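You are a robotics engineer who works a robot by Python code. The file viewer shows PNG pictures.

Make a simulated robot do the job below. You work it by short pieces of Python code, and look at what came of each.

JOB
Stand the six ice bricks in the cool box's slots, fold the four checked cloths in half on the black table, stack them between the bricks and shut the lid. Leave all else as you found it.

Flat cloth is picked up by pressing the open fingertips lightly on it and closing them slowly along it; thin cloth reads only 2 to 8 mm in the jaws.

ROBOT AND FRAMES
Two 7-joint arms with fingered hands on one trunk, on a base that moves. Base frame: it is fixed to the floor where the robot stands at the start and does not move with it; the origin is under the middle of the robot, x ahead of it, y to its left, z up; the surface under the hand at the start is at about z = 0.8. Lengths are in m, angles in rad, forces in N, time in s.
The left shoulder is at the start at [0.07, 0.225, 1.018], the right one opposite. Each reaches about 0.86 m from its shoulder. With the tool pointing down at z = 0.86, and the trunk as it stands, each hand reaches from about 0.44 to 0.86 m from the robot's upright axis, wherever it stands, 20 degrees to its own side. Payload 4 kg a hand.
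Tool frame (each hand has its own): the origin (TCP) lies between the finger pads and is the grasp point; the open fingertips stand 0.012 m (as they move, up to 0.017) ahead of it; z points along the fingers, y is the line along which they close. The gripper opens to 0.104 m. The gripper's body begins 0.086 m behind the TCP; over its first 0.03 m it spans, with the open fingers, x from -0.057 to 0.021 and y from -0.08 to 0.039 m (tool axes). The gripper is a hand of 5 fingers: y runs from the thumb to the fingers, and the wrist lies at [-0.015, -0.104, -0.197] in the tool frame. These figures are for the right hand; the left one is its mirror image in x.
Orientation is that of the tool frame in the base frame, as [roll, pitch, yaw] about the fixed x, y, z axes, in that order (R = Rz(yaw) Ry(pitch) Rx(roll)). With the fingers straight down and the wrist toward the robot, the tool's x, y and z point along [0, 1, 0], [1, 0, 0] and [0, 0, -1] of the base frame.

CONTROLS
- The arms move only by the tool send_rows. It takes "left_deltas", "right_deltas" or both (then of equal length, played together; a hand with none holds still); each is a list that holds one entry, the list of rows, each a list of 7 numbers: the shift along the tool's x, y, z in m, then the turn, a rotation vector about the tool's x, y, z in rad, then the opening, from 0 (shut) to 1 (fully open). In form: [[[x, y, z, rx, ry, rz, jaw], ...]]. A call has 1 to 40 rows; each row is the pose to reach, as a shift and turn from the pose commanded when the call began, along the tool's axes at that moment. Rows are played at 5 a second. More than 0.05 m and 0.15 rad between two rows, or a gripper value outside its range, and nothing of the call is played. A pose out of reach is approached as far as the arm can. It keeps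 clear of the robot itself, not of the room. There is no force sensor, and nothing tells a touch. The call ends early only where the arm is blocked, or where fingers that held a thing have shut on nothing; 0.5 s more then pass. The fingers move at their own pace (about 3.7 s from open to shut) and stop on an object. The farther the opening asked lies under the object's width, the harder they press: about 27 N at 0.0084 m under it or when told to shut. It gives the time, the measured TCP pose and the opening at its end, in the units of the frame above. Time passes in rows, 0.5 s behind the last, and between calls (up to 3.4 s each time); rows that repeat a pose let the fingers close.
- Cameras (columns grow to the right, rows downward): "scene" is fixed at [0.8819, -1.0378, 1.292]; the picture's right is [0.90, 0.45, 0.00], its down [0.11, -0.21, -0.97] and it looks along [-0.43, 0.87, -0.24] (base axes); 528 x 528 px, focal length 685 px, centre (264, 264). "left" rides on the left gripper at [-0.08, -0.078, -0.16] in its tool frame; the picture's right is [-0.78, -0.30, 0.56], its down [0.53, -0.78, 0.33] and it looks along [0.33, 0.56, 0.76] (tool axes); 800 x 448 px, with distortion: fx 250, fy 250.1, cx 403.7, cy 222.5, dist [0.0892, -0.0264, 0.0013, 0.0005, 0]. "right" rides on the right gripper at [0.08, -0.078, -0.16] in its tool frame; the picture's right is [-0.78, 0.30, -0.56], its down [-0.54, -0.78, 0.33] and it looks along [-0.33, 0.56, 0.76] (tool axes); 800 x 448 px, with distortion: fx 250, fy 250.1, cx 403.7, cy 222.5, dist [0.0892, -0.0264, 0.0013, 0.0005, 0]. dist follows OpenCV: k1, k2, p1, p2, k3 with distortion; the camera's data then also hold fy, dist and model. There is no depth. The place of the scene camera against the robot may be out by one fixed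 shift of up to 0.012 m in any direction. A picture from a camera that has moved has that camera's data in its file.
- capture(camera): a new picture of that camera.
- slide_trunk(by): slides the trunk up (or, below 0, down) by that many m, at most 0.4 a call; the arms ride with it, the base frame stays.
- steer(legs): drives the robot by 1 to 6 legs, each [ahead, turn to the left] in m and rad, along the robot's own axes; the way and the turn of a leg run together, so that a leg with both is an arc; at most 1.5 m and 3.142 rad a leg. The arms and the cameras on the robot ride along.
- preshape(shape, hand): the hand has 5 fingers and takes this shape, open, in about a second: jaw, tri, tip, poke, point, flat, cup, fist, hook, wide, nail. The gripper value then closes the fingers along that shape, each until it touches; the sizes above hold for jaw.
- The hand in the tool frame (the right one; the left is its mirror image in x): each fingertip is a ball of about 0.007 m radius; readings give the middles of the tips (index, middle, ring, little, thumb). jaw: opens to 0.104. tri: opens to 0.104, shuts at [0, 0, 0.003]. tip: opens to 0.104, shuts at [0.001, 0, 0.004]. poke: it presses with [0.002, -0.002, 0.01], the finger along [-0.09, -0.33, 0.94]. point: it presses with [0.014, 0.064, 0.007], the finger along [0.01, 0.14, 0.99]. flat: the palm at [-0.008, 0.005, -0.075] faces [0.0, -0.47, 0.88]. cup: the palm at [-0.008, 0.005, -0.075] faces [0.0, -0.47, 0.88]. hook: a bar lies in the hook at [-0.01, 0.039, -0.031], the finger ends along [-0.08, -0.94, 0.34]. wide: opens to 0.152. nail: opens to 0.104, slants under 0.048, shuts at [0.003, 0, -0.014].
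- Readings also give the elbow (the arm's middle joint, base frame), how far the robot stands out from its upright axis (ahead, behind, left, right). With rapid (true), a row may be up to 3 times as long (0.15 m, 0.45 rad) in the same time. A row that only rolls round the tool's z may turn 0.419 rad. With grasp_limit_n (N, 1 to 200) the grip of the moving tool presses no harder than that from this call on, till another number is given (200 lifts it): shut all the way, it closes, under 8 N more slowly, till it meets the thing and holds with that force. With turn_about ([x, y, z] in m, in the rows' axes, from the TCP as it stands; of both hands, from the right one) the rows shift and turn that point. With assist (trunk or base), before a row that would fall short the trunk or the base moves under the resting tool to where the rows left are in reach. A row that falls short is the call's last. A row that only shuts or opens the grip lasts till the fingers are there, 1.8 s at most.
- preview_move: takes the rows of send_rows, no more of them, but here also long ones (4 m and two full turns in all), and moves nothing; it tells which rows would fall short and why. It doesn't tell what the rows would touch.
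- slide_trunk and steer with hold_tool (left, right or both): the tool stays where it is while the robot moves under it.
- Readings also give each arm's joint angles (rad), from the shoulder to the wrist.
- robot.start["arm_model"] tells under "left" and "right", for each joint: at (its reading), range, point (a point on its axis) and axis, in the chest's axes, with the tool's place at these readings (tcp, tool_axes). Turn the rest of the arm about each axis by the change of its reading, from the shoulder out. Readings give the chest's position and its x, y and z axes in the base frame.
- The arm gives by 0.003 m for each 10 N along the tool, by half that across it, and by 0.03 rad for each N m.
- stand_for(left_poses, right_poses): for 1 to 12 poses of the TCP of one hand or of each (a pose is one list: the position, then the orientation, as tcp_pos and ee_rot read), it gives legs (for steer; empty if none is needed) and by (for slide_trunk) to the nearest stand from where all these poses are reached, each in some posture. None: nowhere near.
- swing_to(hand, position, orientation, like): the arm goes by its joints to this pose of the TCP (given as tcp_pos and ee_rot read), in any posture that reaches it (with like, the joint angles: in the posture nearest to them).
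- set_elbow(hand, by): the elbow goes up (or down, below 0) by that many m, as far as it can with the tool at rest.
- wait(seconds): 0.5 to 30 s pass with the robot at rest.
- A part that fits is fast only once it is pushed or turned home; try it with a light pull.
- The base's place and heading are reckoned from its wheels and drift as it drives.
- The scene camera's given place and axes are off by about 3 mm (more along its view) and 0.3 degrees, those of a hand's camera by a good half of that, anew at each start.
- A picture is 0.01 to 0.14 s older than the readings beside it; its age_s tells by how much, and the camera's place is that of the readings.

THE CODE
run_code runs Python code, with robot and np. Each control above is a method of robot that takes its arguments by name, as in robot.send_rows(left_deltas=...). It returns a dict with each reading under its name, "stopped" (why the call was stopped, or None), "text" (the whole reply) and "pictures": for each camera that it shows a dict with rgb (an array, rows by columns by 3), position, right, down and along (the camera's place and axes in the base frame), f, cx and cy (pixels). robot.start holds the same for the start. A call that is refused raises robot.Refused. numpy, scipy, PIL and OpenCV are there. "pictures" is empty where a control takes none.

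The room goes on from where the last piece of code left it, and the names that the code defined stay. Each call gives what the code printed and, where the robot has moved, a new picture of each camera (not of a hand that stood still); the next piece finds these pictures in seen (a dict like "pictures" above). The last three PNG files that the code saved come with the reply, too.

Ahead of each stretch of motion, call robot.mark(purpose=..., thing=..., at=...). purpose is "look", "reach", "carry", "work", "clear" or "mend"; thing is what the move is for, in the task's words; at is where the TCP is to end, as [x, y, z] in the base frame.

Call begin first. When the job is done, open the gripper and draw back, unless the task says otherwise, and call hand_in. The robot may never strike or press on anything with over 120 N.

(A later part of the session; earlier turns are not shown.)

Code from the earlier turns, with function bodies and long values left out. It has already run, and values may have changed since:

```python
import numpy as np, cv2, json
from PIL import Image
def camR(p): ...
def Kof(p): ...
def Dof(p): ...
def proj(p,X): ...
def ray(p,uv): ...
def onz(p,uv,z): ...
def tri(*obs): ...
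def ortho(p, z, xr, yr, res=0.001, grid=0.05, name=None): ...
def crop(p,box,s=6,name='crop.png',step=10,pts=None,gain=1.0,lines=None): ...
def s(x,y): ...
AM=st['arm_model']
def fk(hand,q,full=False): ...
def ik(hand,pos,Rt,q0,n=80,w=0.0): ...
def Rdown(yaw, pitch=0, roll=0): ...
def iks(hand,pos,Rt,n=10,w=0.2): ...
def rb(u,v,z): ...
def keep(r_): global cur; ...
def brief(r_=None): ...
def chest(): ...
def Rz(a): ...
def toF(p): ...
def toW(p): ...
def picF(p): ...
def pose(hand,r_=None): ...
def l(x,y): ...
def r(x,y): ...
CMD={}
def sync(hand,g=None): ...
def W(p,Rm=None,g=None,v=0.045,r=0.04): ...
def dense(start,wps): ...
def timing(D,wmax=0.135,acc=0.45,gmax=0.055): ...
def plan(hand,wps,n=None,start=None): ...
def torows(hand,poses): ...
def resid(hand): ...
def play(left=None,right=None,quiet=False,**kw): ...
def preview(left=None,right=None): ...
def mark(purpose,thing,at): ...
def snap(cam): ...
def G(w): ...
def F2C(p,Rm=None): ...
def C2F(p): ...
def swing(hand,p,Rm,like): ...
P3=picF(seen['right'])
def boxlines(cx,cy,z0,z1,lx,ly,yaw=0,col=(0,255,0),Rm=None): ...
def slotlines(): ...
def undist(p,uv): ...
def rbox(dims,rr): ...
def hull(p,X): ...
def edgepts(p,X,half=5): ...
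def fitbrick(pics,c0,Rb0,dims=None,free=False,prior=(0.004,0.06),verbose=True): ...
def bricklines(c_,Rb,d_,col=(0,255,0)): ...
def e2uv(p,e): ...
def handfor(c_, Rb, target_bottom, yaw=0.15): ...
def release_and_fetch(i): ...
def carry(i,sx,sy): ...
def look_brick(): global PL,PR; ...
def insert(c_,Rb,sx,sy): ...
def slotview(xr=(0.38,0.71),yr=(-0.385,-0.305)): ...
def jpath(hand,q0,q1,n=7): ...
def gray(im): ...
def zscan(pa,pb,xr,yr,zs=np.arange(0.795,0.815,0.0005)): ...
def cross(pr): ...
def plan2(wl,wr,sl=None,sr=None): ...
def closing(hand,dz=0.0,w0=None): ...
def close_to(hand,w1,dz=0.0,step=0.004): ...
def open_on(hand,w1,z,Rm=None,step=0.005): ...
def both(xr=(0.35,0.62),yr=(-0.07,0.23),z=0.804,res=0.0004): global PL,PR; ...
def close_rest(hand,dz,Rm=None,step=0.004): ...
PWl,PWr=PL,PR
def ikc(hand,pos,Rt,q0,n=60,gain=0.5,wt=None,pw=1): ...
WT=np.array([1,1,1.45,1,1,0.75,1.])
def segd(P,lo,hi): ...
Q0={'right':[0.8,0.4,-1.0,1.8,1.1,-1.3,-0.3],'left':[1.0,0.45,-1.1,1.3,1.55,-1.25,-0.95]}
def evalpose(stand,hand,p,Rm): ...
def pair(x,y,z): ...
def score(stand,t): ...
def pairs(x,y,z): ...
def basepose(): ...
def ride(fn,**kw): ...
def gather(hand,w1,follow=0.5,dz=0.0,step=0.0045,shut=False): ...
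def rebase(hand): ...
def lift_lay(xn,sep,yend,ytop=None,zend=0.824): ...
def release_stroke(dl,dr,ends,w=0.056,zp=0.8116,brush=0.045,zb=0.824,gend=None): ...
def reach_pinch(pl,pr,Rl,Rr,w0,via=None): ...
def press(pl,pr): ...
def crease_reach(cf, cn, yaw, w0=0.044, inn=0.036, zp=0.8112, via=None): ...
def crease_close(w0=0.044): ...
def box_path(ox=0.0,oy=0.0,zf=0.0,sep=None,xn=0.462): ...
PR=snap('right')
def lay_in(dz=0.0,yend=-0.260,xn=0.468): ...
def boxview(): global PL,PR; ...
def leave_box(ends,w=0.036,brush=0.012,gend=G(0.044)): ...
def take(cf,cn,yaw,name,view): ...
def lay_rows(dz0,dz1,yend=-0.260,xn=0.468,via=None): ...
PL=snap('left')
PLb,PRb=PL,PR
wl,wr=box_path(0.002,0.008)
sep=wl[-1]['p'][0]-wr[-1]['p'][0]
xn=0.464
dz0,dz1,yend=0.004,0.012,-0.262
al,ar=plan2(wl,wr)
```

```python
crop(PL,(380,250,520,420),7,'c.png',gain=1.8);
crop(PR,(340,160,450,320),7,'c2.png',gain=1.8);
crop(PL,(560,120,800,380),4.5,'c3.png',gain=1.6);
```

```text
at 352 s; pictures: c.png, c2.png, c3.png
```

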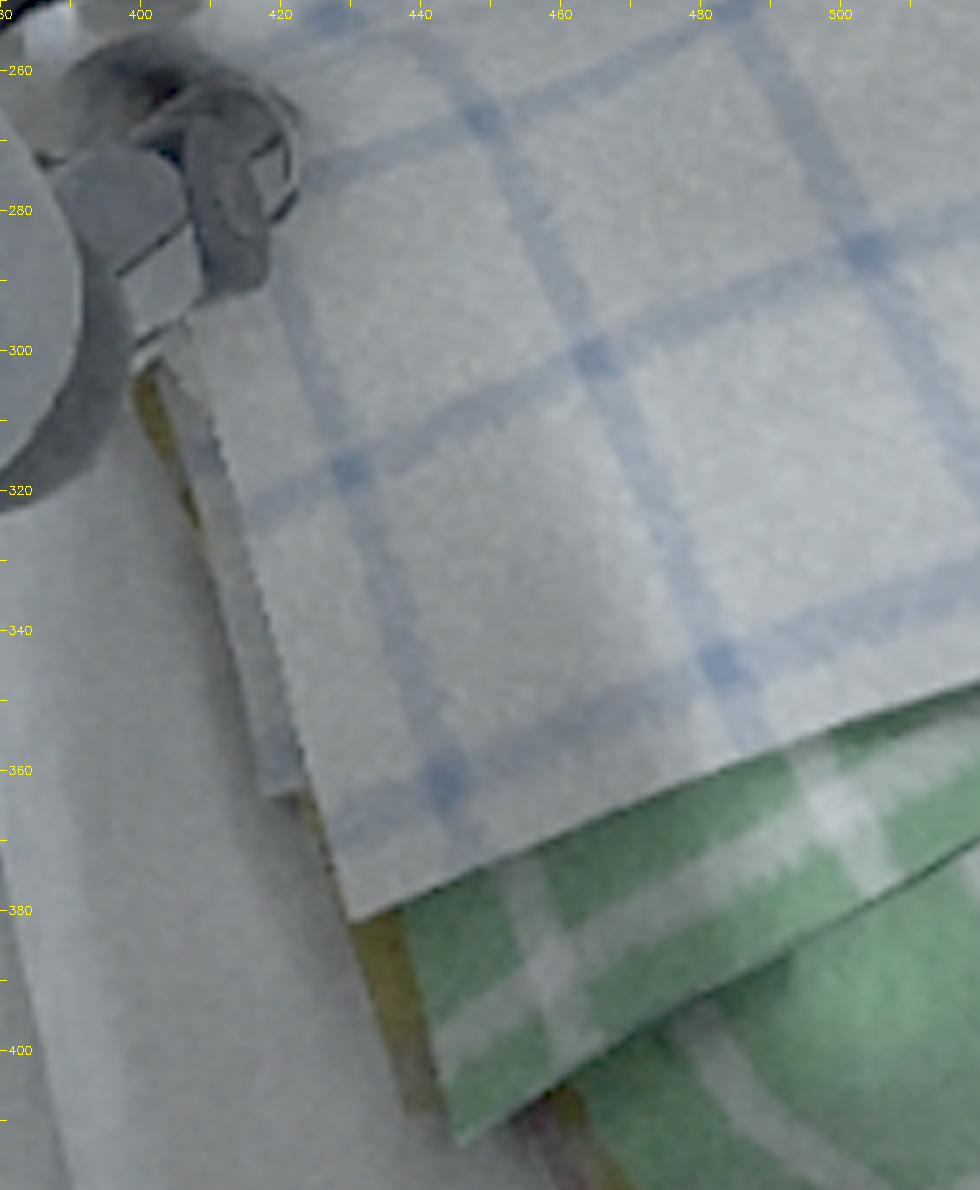

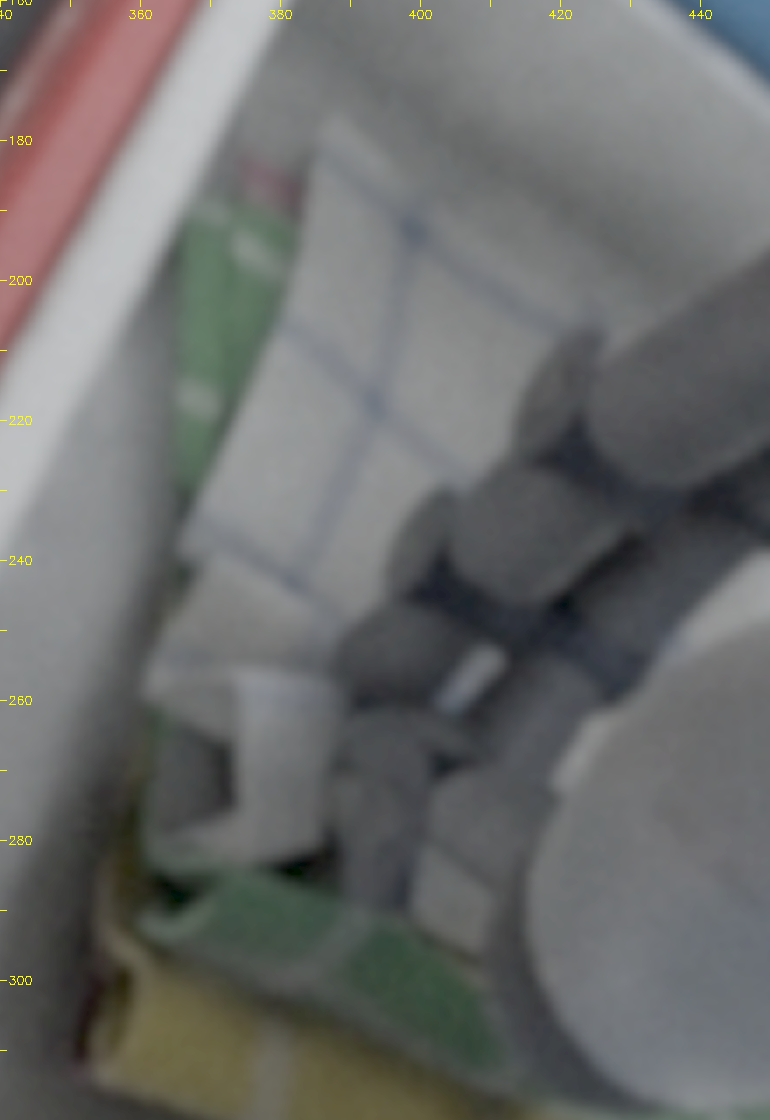

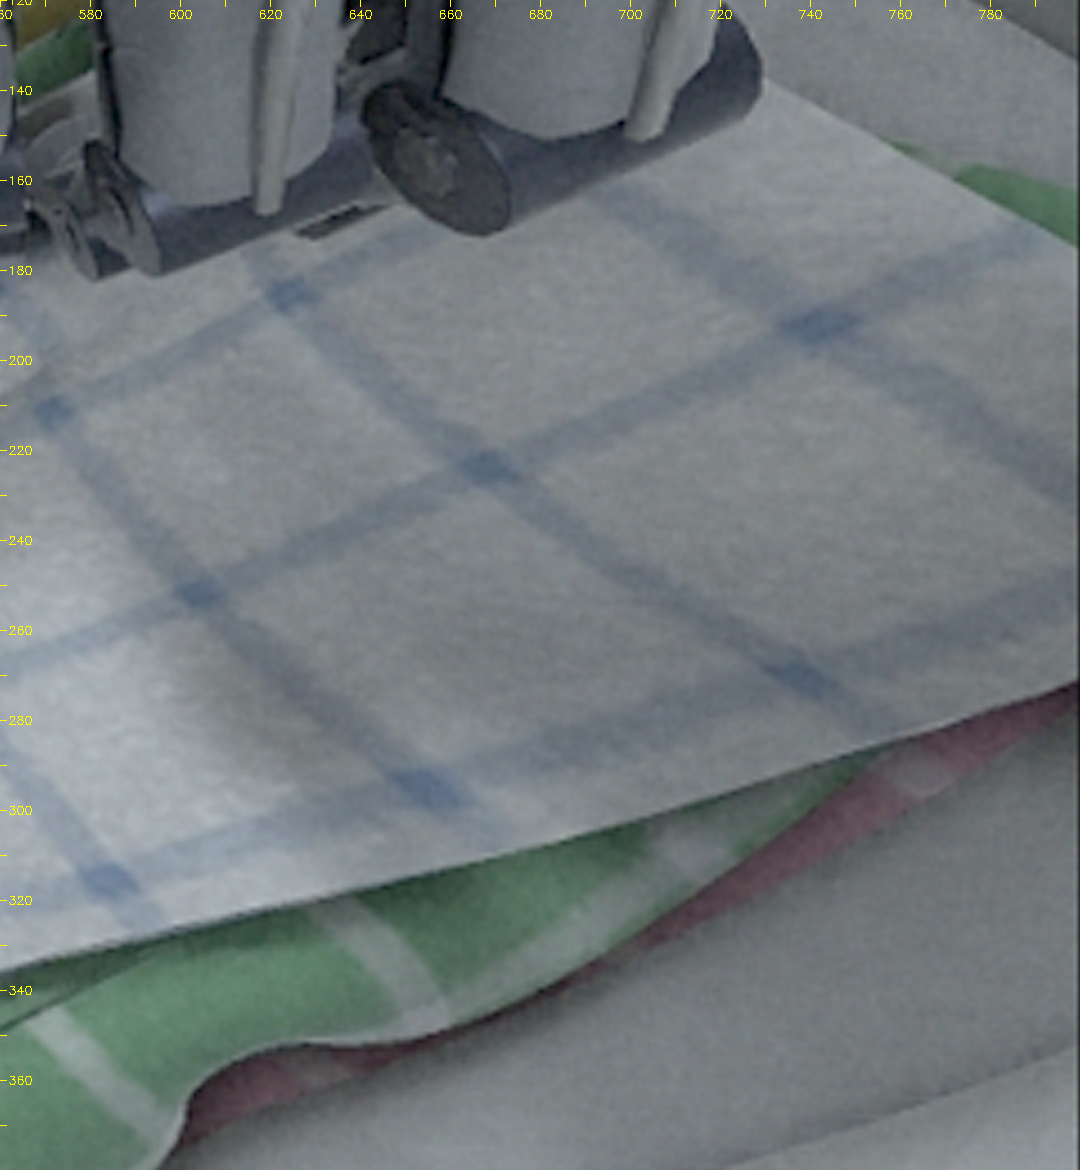

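```python
p=CMD['left'][0].copy(); q=CMD['right'][0].copy()
p1=p+[0,-0.011,-0.002]; q1=q+[0.001,-0.008,-0.004]
play(*plan2([W(p1,v=0.006)],[W(q1,v=0.006)]))
boxview()
```

```text
left 2 rows; at [ 0.6193 -0.2669  0.8467] resid [ 0.6  0.1 -1.3] [0.21 0.11 0.21] open 0.0056 q [ 1.13 -0.03 -1.62  1.11  1.04 -0.72  0.22] elbow [0.66 0.14 1.12] t 352.6
right 2 rows; at [ 0.4642 -0.275   0.8471] resid [-0.8 -1.   1.1] [0.21 0.17 0.12] open 0.0048 q [ 0.65  0.97 -0.99  1.63  1.74 -1.4  -1.66] elbow [ 0.18 -0.37  1.11] t 352.6
at 353 s; pictures: scene, right, left, o.png
```

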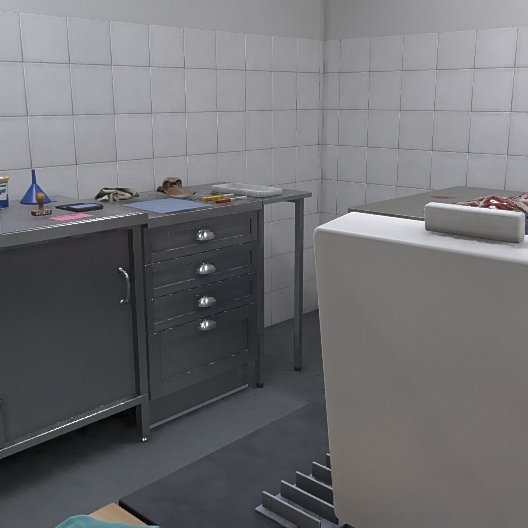

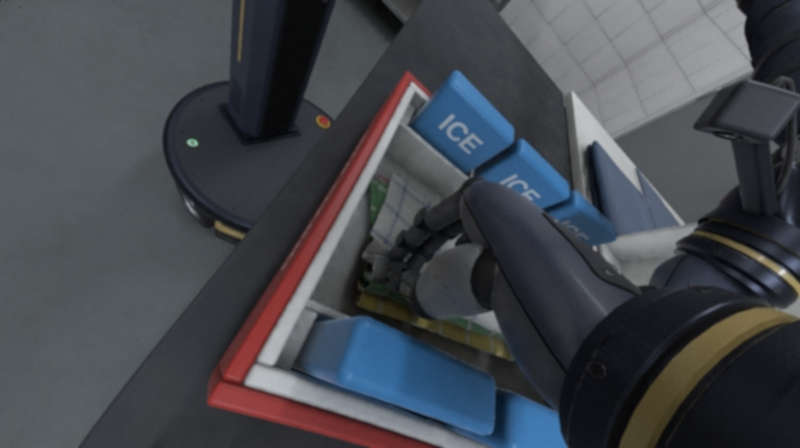

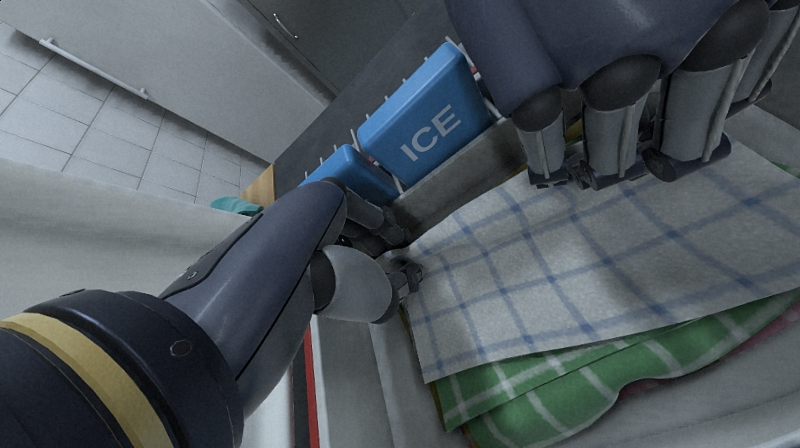

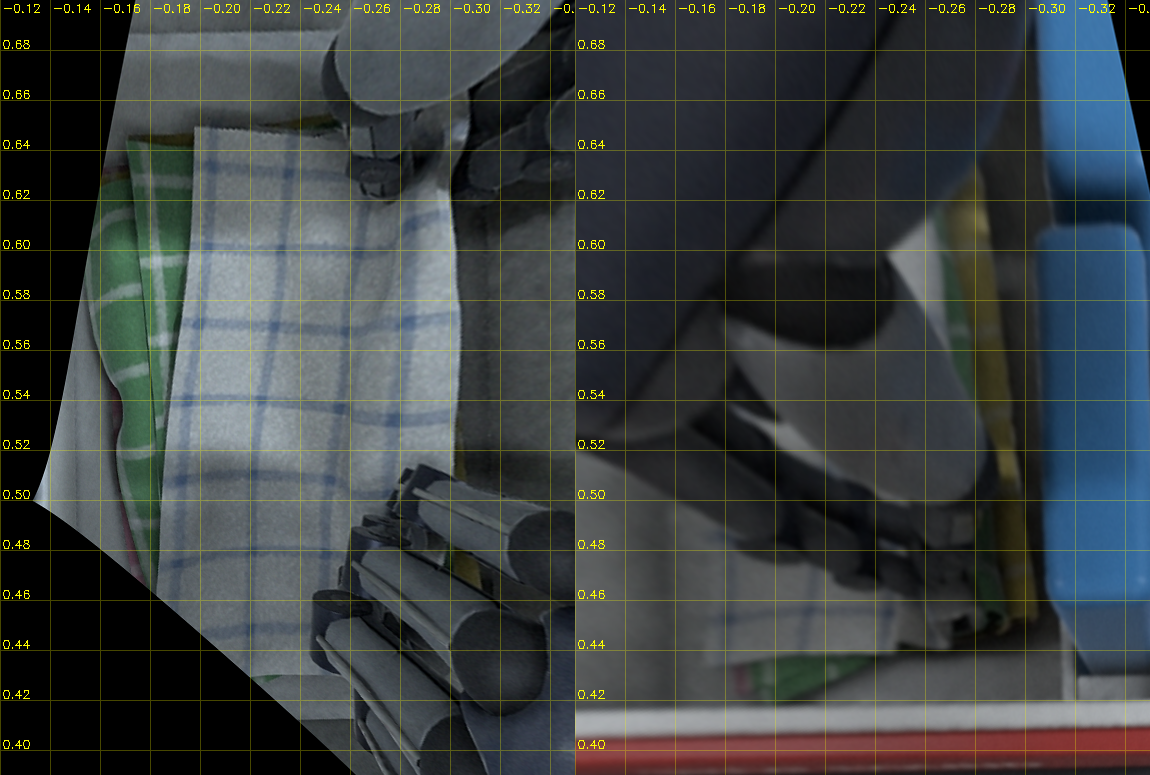

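```python
p=CMD['left'][0].copy(); q=CMD['right'][0].copy()
wl=[W(p+[0,0,0.001],None,G(0.032),r=0),W(p+[0,-0.010,0.007],v=0.012,r=0.005),W([p[0],p[1]-0.008,0.885],v=0.03,r=0.015),W([p[0]-0.005,-0.245,0.93])]
wr=[W(q+[0,0.002,0.001],None,G(0.030),r=0),W(q+[0,0.0,0.012],v=0.012,r=0.005),W([q[0],q[1]+0.004,0.89],v=0.03,r=0.015),W([q[0]-0.015,-0.25,0.96])]
al,ar=plan2(wl,wr)
mark('clear','white checked cloth',ar[-1][0]); play(left=al,right=ar)
boxview()
```

```text
left 12 rows; at [ 0.6143 -0.245   0.9293] resid [ 0.6  0.  -0.7] [0.09 0.   0.21] open 0.0328 q [ 1.25  0.08 -1.57  1.4   1.04 -0.87  0.36] elbow [0.69 0.16 1.16] t 356.7
right 12 rows; at [ 0.4491 -0.2503  0.9609] resid [-0.9 -0.3  0.9] [0.09 0.17 0.12] open 0.0304 q [ 0.76  1.11 -0.91  1.92  1.87 -1.49 -1.41] elbow [ 0.16 -0.39  1.16] t 356.7
at 357 s; pictures: scene, right, left, o.png
```

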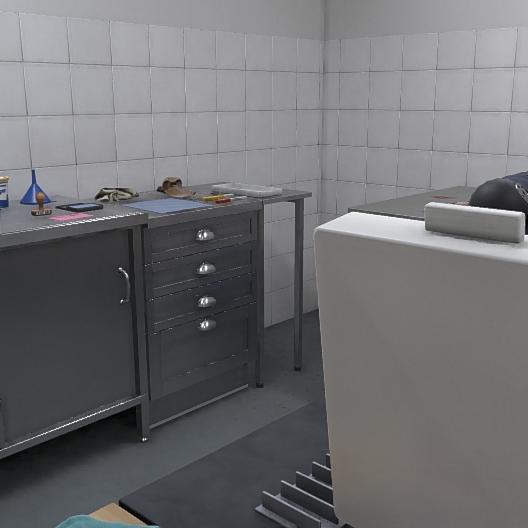

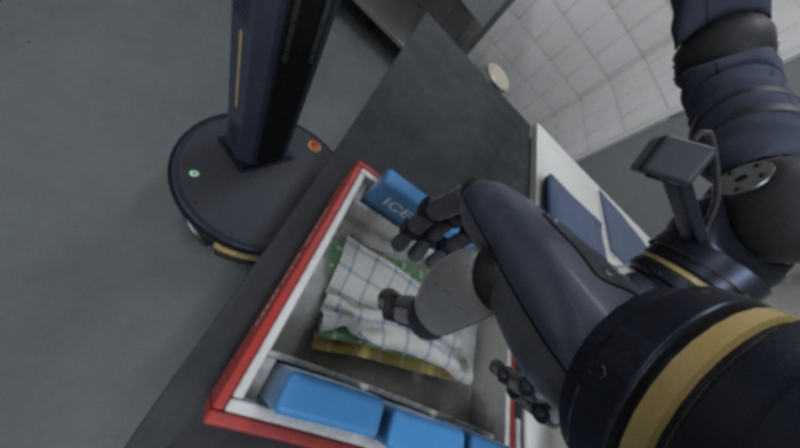

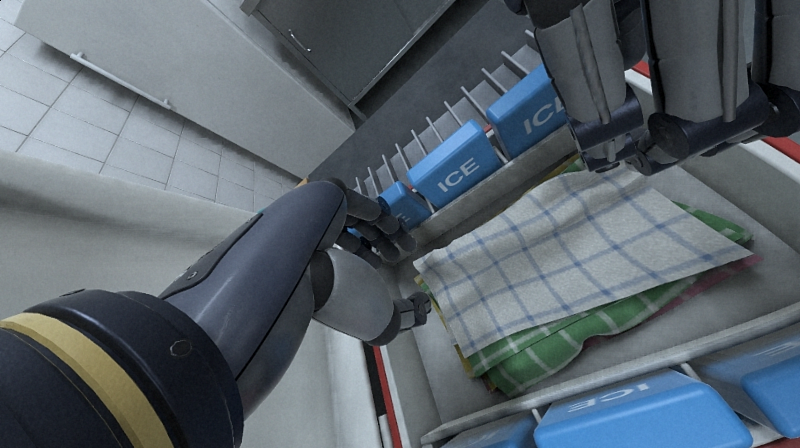

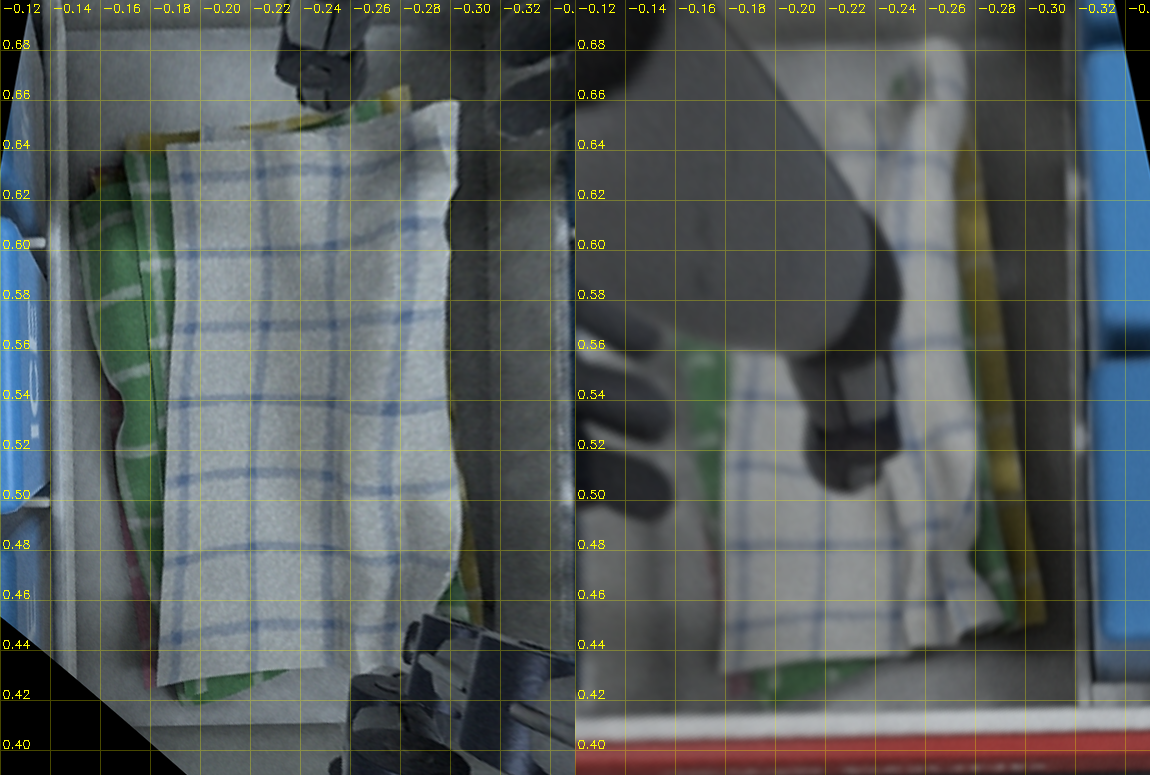

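```python
crop(PR,(300,225,490,395),6,'c2.png',gain=1.6);
crop(PL,(600,150,790,330),6,'c3.png',gain=1.6);
crop(PL,(395,230,560,410),6,'c.png',gain=1.6);
print(PL['position'],PR['position'])
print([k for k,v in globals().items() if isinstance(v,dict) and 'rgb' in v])
```

```text
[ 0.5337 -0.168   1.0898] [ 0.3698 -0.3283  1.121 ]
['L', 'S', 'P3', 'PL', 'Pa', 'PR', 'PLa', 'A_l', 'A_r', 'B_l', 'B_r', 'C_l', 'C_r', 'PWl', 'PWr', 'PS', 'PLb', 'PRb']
at 357 s; pictures: c2.png, c3.png, c.png
```

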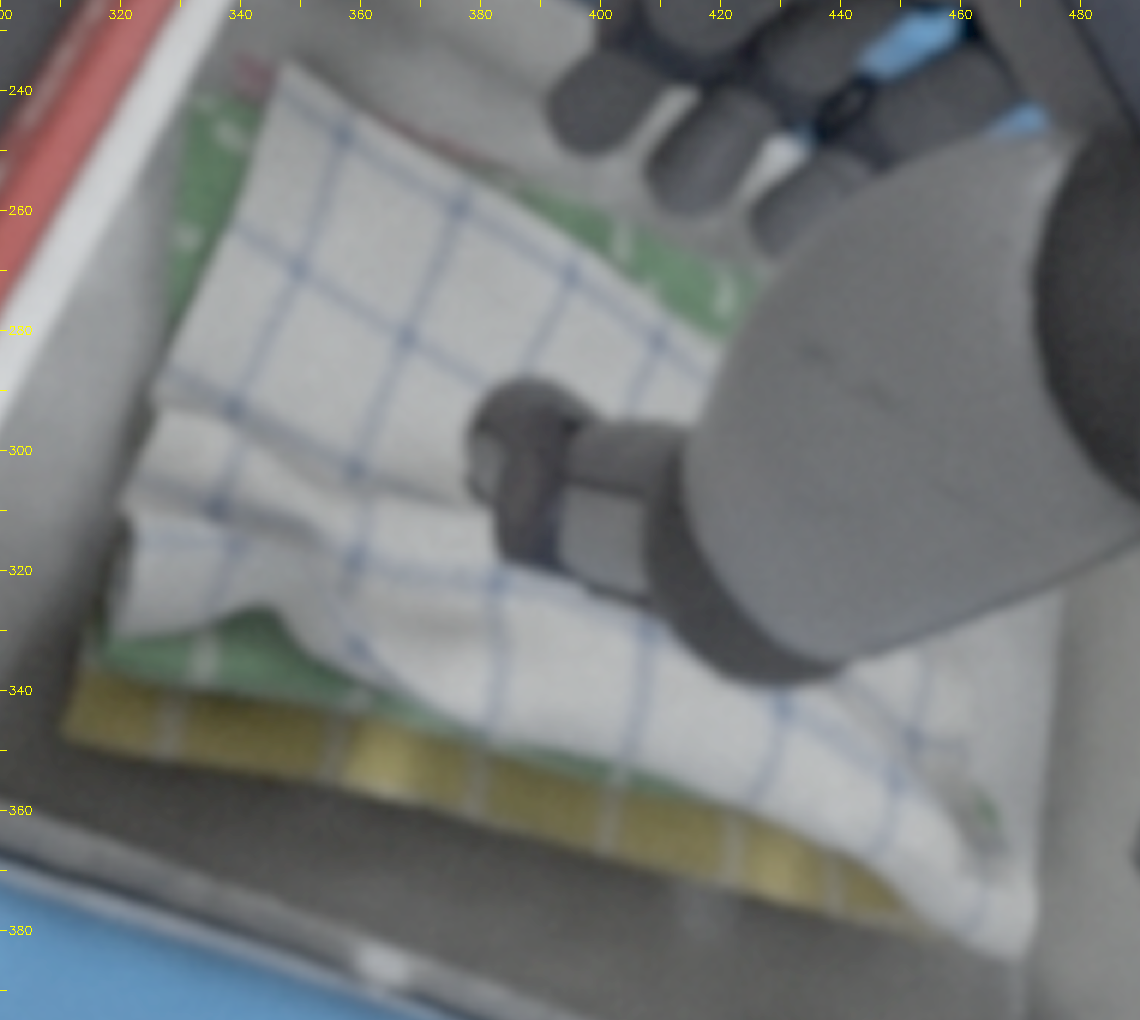

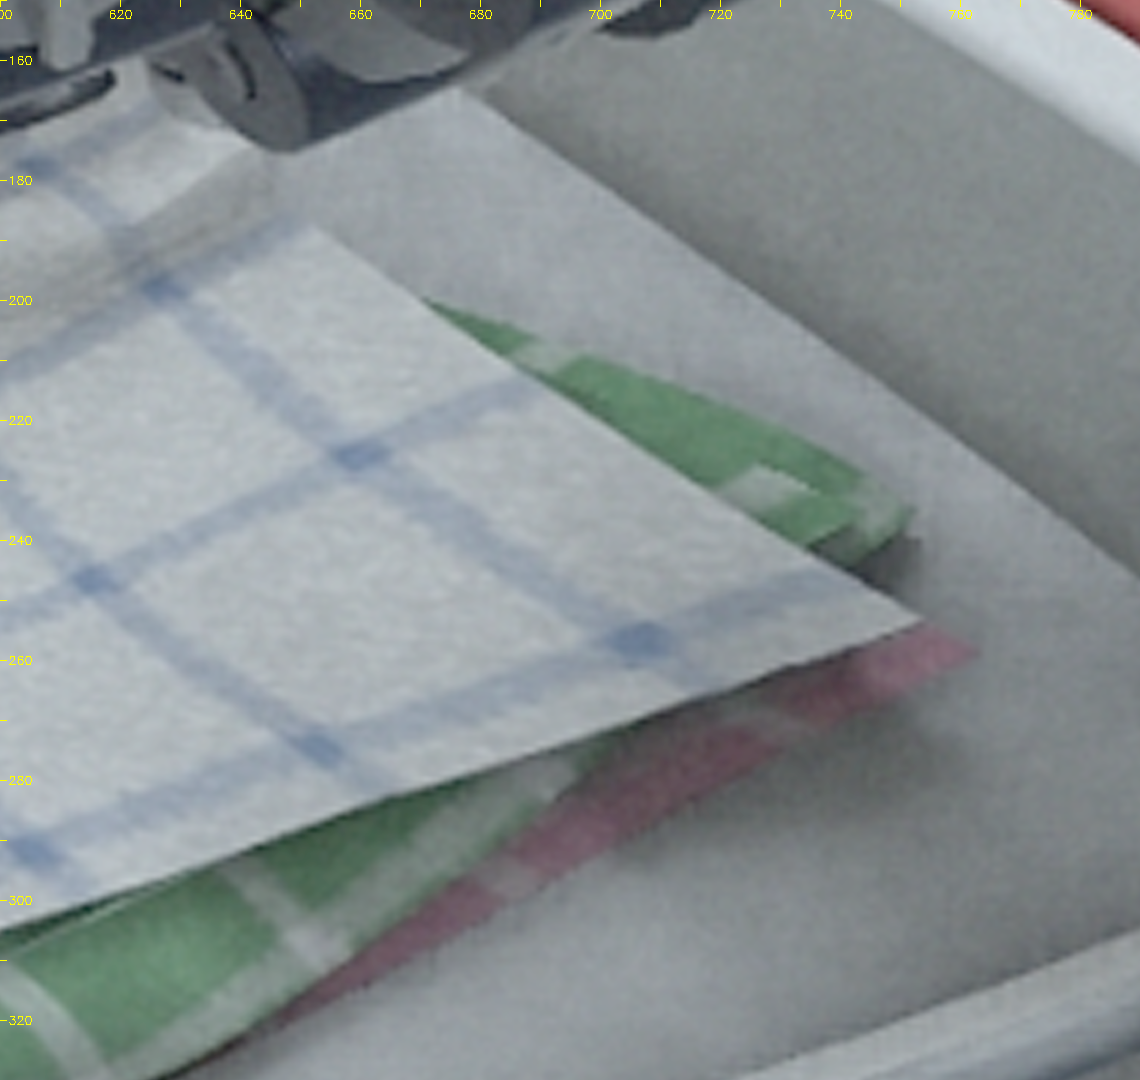

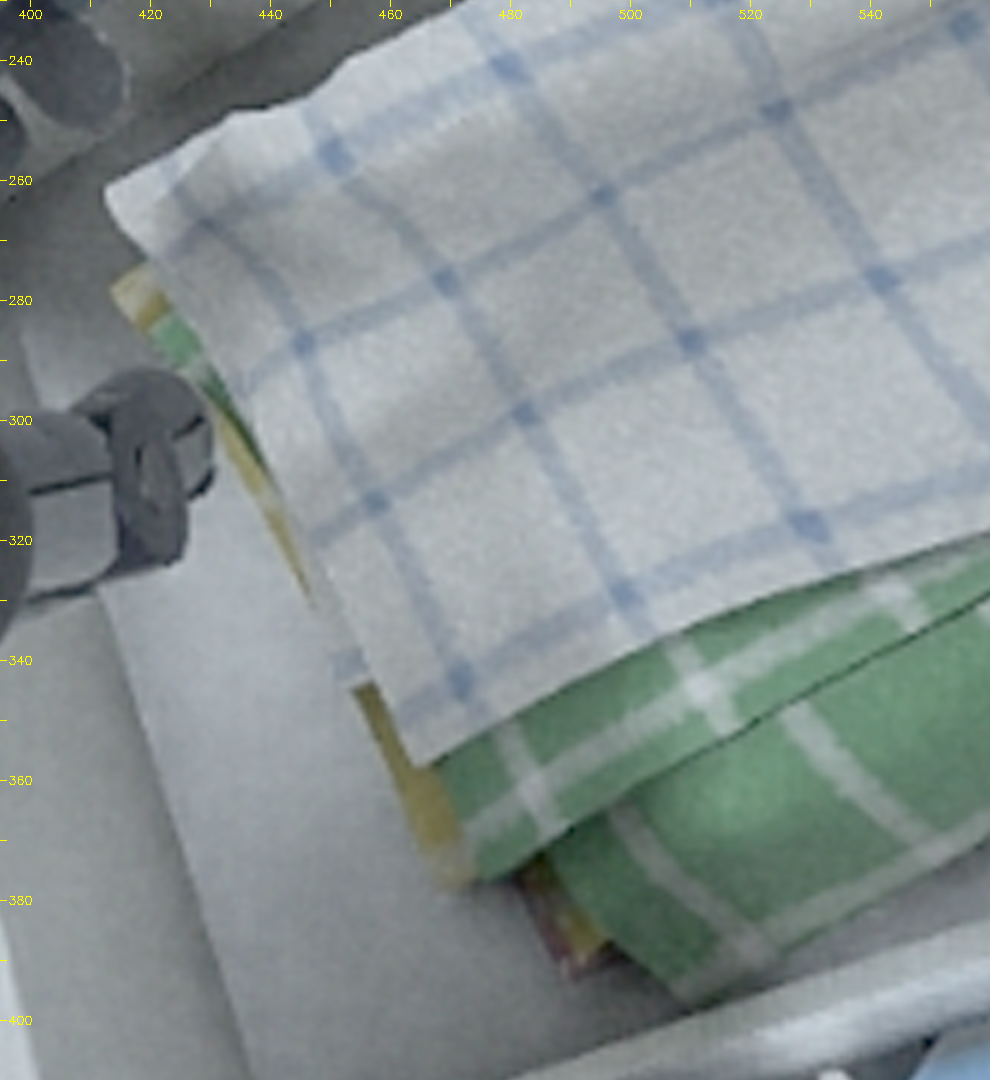

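```python
# grid crossings of white's top layer, found via ortho guess
def px(P_,x,y,z=0.822): return proj(P_,np.array([[x,y,z]]))[0]
pairs={'corner near':((753,253),(348,236)),'s1 c1':((706,257),(357,247)),'s2 c1':((660,226),(350,270)),'s3 c1':((627,198),(339,293)),'s4 c1':((605,177),(336,310)),
'far tip':((413,261),(470,383)),'s4 c7':((429,267),(449,355)),'s4 c6':((450,256),(431,343)),'s4 c5':((479,241),(408,330))}
for k,(a,b) in pairs.items(): print(k,tri([(PL,*a),(PR,*b)]) if 0 else None) if 0 else None
```

```text
at 357 s; pictures: none, as the robot has not moved
```

```python
for k,(a,b) in pairs.items(): print(k,*tri((PL,a),(PR,b)))
PS=snap('scene'); print({k:np.round(PS[k],3) for k in('position','right','down','along')})
crop(PS,(300,170,528,290),5,'c.png');
crop(PS,(290,420,420,528),6,'c2.png',gain=1.5);
for n in ['L','S','P3','Pa','PLa','A_l','A_r','B_l','B_r','C_l','C_r','PWl','PWr']:
    v=globals()[n]; print(n,np.round(v['position'],3),np.round(v['along'],2),v['rgb'].shape)
```

```text
corner near [ 0.4296 -0.1827  0.8309] [array([-1.4, -0.2]), array([-0.1, -0.4])]
s1 c1 [ 0.4475 -0.1898  0.8299] [array([1.1, 0.1]), array([0.1, 0.3])]
s2 c1 [ 0.4521 -0.2199  0.829 ] [array([-0.4, -0.1]), array([-0. , -0.1])]
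s3 c1 [ 0.4524 -0.2497  0.8282] [array([-0.1, -0. ]), array([-0., -0.])]
s4 c1 [ 0.4548 -0.2699  0.8392] [array([0.6, 0. ]), array([0.1, 0.4])]
far tip [ 0.6374 -0.2807  0.8651] [array([0.9, 0.2]), array([0.7, 0.8])]
s4 c7 [ 0.6195 -0.2645  0.8534] [array([9.4, 2. ]), array([6.1, 6.8])]
s4 c6 [ 0.5921 -0.2627  0.8512] [array([12.4,  2.3]), array([7.1, 8.6])]
s4 c5 [ 0.5586 -0.2622  0.8469] [array([15.2,  2.2]), array([ 7.4, 10.1])]
{'position': array([ 1.258, -0.053,  1.292]), 'right': array([-0.657,  0.754,  0.   ]), 'down': array([ 0.18 ,  0.157, -0.971]), 'along': array([-0.732, -0.638, -0.239])}
L [0.392 0.125 1.16 ] [ 0.55 -0.35 -0.76] (448, 800, 3)
S [ 0.882 -1.038  1.292] [-0.43  0.87 -0.24] (528, 528, 3)
P3 [ 0.614 -0.385  1.16 ] [ 0.55 -0.33 -0.76] (448, 800, 3)
Pa [ 0.631 -0.381  1.049] [ 0.56 -0.33 -0.76] (448, 800, 3)
PLa [0.392 0.125 1.16 ] [ 0.55 -0.35 -0.76] (448, 800, 3)
A_l [0.479 0.157 0.971] [ 0.34 -0.57 -0.75] (448, 800, 3)
A_r [0.316 0.001 0.971] [ 0.33  0.58 -0.75] (448, 800, 3)
B_l [0.479 0.158 0.97 ] [ 0.34 -0.57 -0.75] (448, 800, 3)
B_r [ 0.317 -0.     0.971] [ 0.34  0.57 -0.75] (448, 800, 3)
C_l [0.479 0.16  0.97 ] [ 0.34 -0.57 -0.75] (448, 800, 3)
C_r [ 0.317 -0.     0.97 ] [ 0.33  0.58 -0.75] (448, 800, 3)
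PWl [0.48  0.177 1.111] [ 0.34 -0.55 -0.76] (448, 800, 3)
PWr [ 0.32  -0.017  1.11 ] [ 0.33  0.56 -0.76] (448, 800, 3)
at 357 s; pictures: c.png, c2.png
```

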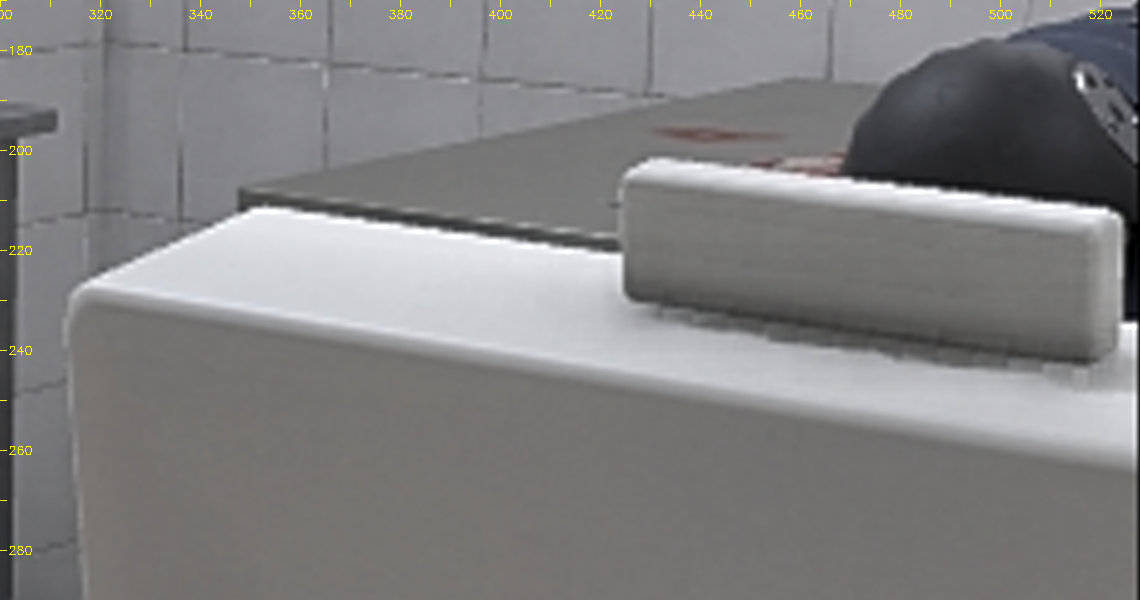

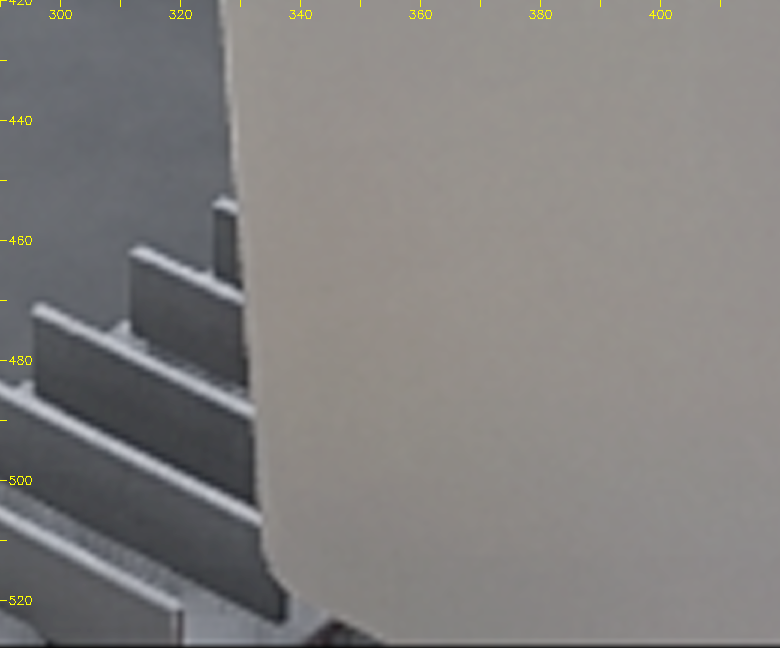

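```python
print(tri((PL,(422,284)),(PR,(463,360))))
Rl=Rdown(-90,0)
al=plan('left',[W([0.607,-0.236,0.874],Rl,v=0.025,r=0.01),W([0.607,-0.247,0.845],v=0.012,r=0.004),W([0.607,-0.249,0.8355],v=0.006)])
mark('work','pile of checked cloths',al[-1][0]); play(left=al)
boxview(); Image.open('o.png').save('o1.png')
al=plan('left',[W([0.607,-0.250,0.86],v=0.015,r=0.01),W([0.607,-0.235,0.93],v=0.03)])
mark('clear','pile of checked cloths',al[-1][0]); play(left=al)
boxview()
```

```text
(array([ 0.642 , -0.2582,  0.8479]), [array([3.6, 1. ]), array([2.4, 2.7])])
left 8 rows; at [ 0.6071 -0.2495  0.8355] resid [ 0.1 -0.5  0. ] [0.09 0.   0.09] open 0.0332 q [ 1.1   0.02 -1.65  1.21  0.96 -0.71  0.31] elbow [0.67 0.15 1.11] t 358.7
left 6 rows; at [ 0.6075 -0.2347  0.9293] resid [ 0.5  0.3 -0.7] [0.09 0.11 0.21] open 0.0336 q [ 1.25  0.11 -1.58  1.45  1.02 -0.89  0.4 ] elbow [0.7  0.17 1.16] t 360.4
at 360 s; pictures: scene, left, o1.png, o.png
```

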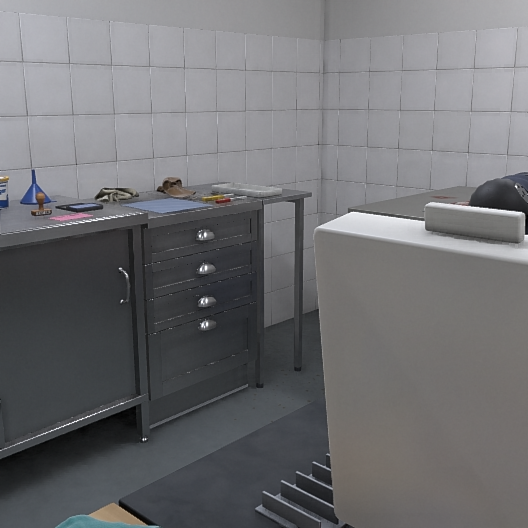

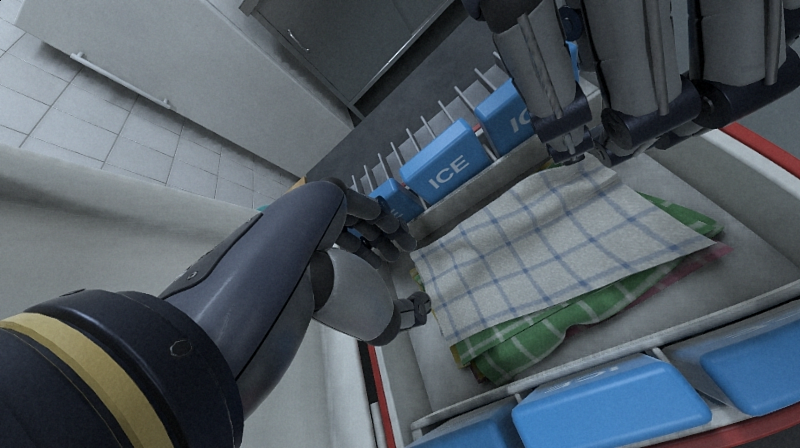

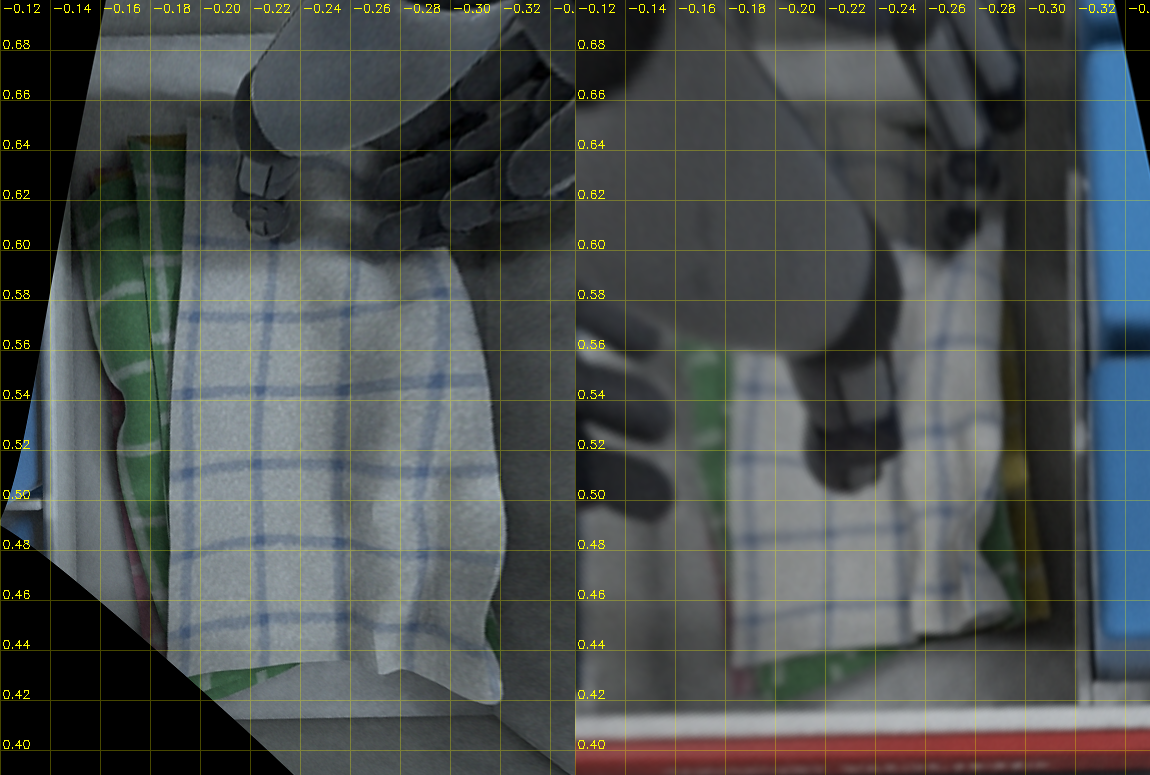

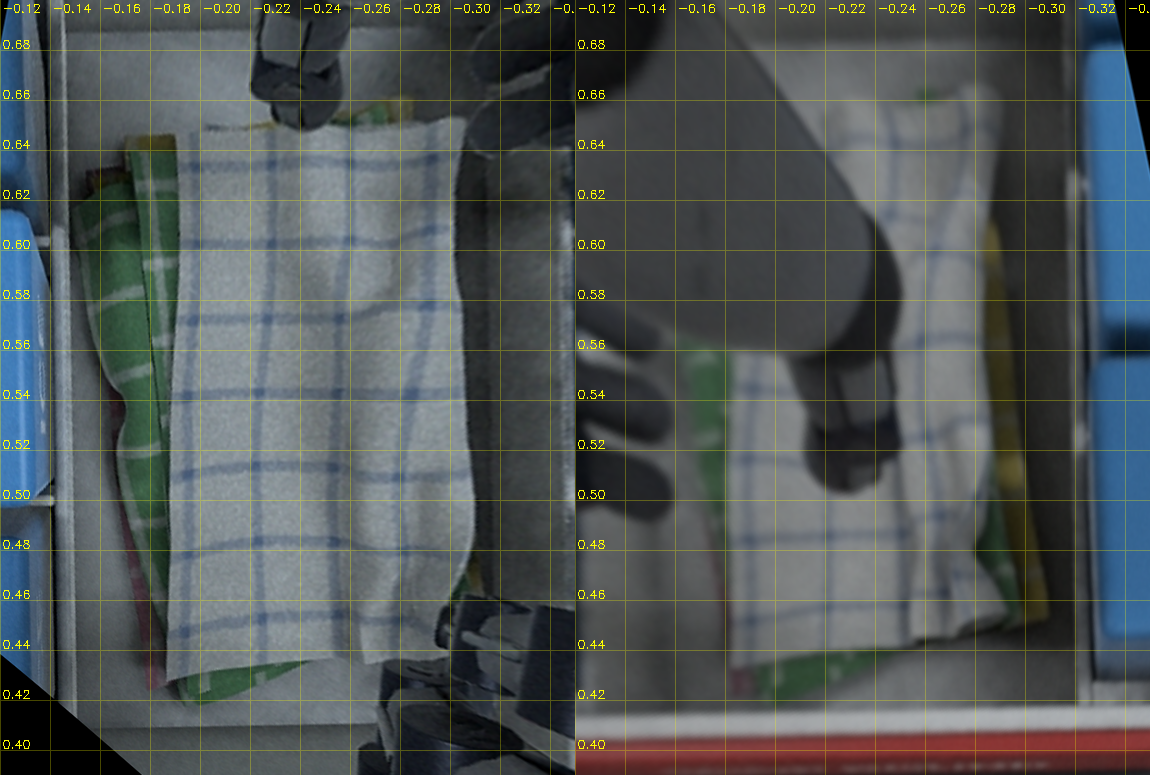

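```python
PS=snap('scene')
for h,sx in(('left',0.015),('right',-0.015)):
    p,Rm=pose(h); w=p+Rm@[sx,-0.104,-0.197]; print(h,np.round(w,3),proj(PS,w))
# drift-corrected scene camera
dR=Rz(np.radians(1.2)); c0=np.array([0.55,-0.235,0]); 
PSd=dict(PS); PSd['position']=c0+dR@(PS['position']-c0)+[0.0075,0.0055,0]
for k in('right','down','along'): PSd[k]=dR@PS[k]
for h,sx in(('left',0.015),('right',-0.015)):
    p,Rm=pose(h); w=p+Rm@[sx,-0.104,-0.197]; print(h,np.round(w,3),proj(PSd,w))
def ony(P_,uv,y): d=ray(P_,uv); return P_['position']+d*(y-P_['position'][1])/d[1]
def onx(P_,uv,x): d=ray(P_,uv); return P_['position']+d*(x-P_['position'][0])/d[0]
for P_ in(PS,PSd):
  for y in(-0.360,-0.368):
    print(y,[np.round(ony(P_,uv,y),3) for uv in((314,228),(349,211.5),(334,517))])
crop(PS,(420,150,528,270),8,'c.png',gain=1.3);
Image.fromarray(np.vstack([(255*(PLb['rgb']/255)**0.7).astype(np.uint8),(255*(PWl['rgb']/255)**0.7).astype(np.uint8),(255*(P3['rgb']/255)**0.7).astype(np.uint8)])).save('h.png')
```

```text
left [ 0.622 -0.131  1.126] [[707.941  306.0357]]
right [ 0.465 -0.355  1.158] [[514.3646 213.14  ]]
left [ 0.622 -0.131  1.126] [[699.3776 302.899 ]]
right [ 0.465 -0.355  1.158] [[514.7434 211.7453]]
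-0.36 [array([ 0.849, -0.36 ,  1.194]), array([ 0.802, -0.36 ,  1.201]), array([ 0.812, -0.36 ,  0.928])]
-0.368 [array([ 0.838, -0.368,  1.192]), array([ 0.79 , -0.368,  1.199]), array([ 0.8  , -0.368,  0.918])]
-0.36 [array([ 0.844, -0.36 ,  1.191]), array([ 0.797, -0.36 ,  1.198]), array([ 0.806, -0.36 ,  0.915])]
-0.368 [array([ 0.834, -0.368,  1.188]), array([ 0.786, -0.368,  1.196]), array([ 0.795, -0.368,  0.906])]
at 360 s; pictures: c.png, h.png
```

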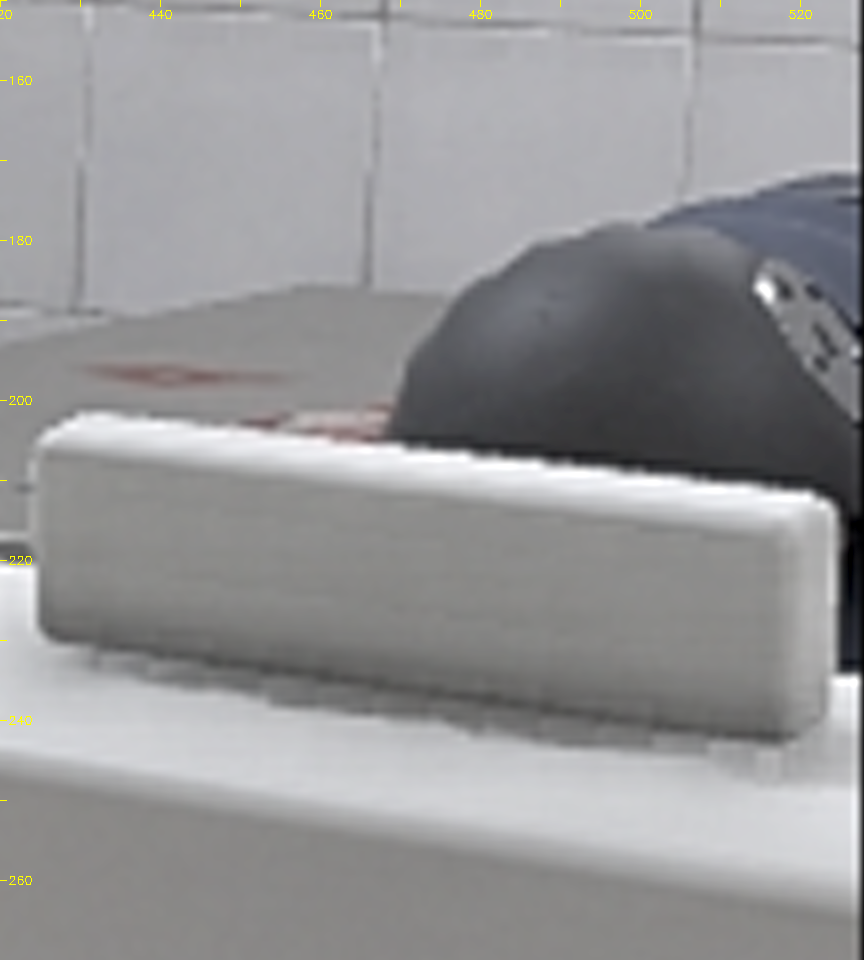

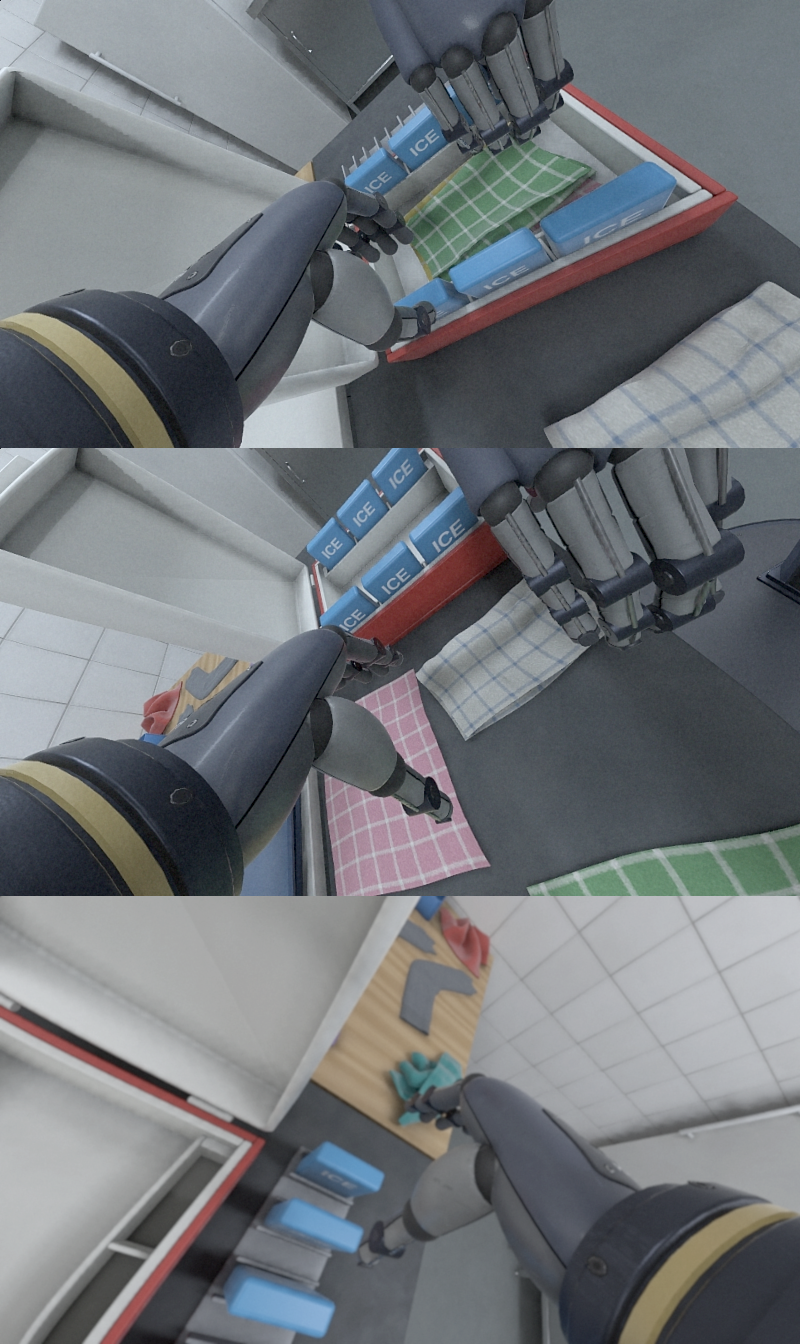

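```python
print(AM['right']['range'],Q0,WT,basepose())
```

```text
[[-1.15192, 2.96706], [-0.40143, 2.56563], [-2.56563, 2.56563], [0.03491, 2.51327], [-2.86234, 2.86234], [-2.00713, 2.00713], [-3.00197, 3.00197]] {'right': [0.8, 0.4, -1.0, 1.8, 1.1, -1.3, -0.3], 'left': [1.0, 0.45, -1.1, 1.3, 1.55, -1.25, -0.95]} [1.   1.   1.45 1.   1.   0.75 1.  ] (array([0.2454, 0.1497, 1.2625]), np.float64(-29.699082428032145))
at 360 s; pictures: none, as the robot has not moved
```

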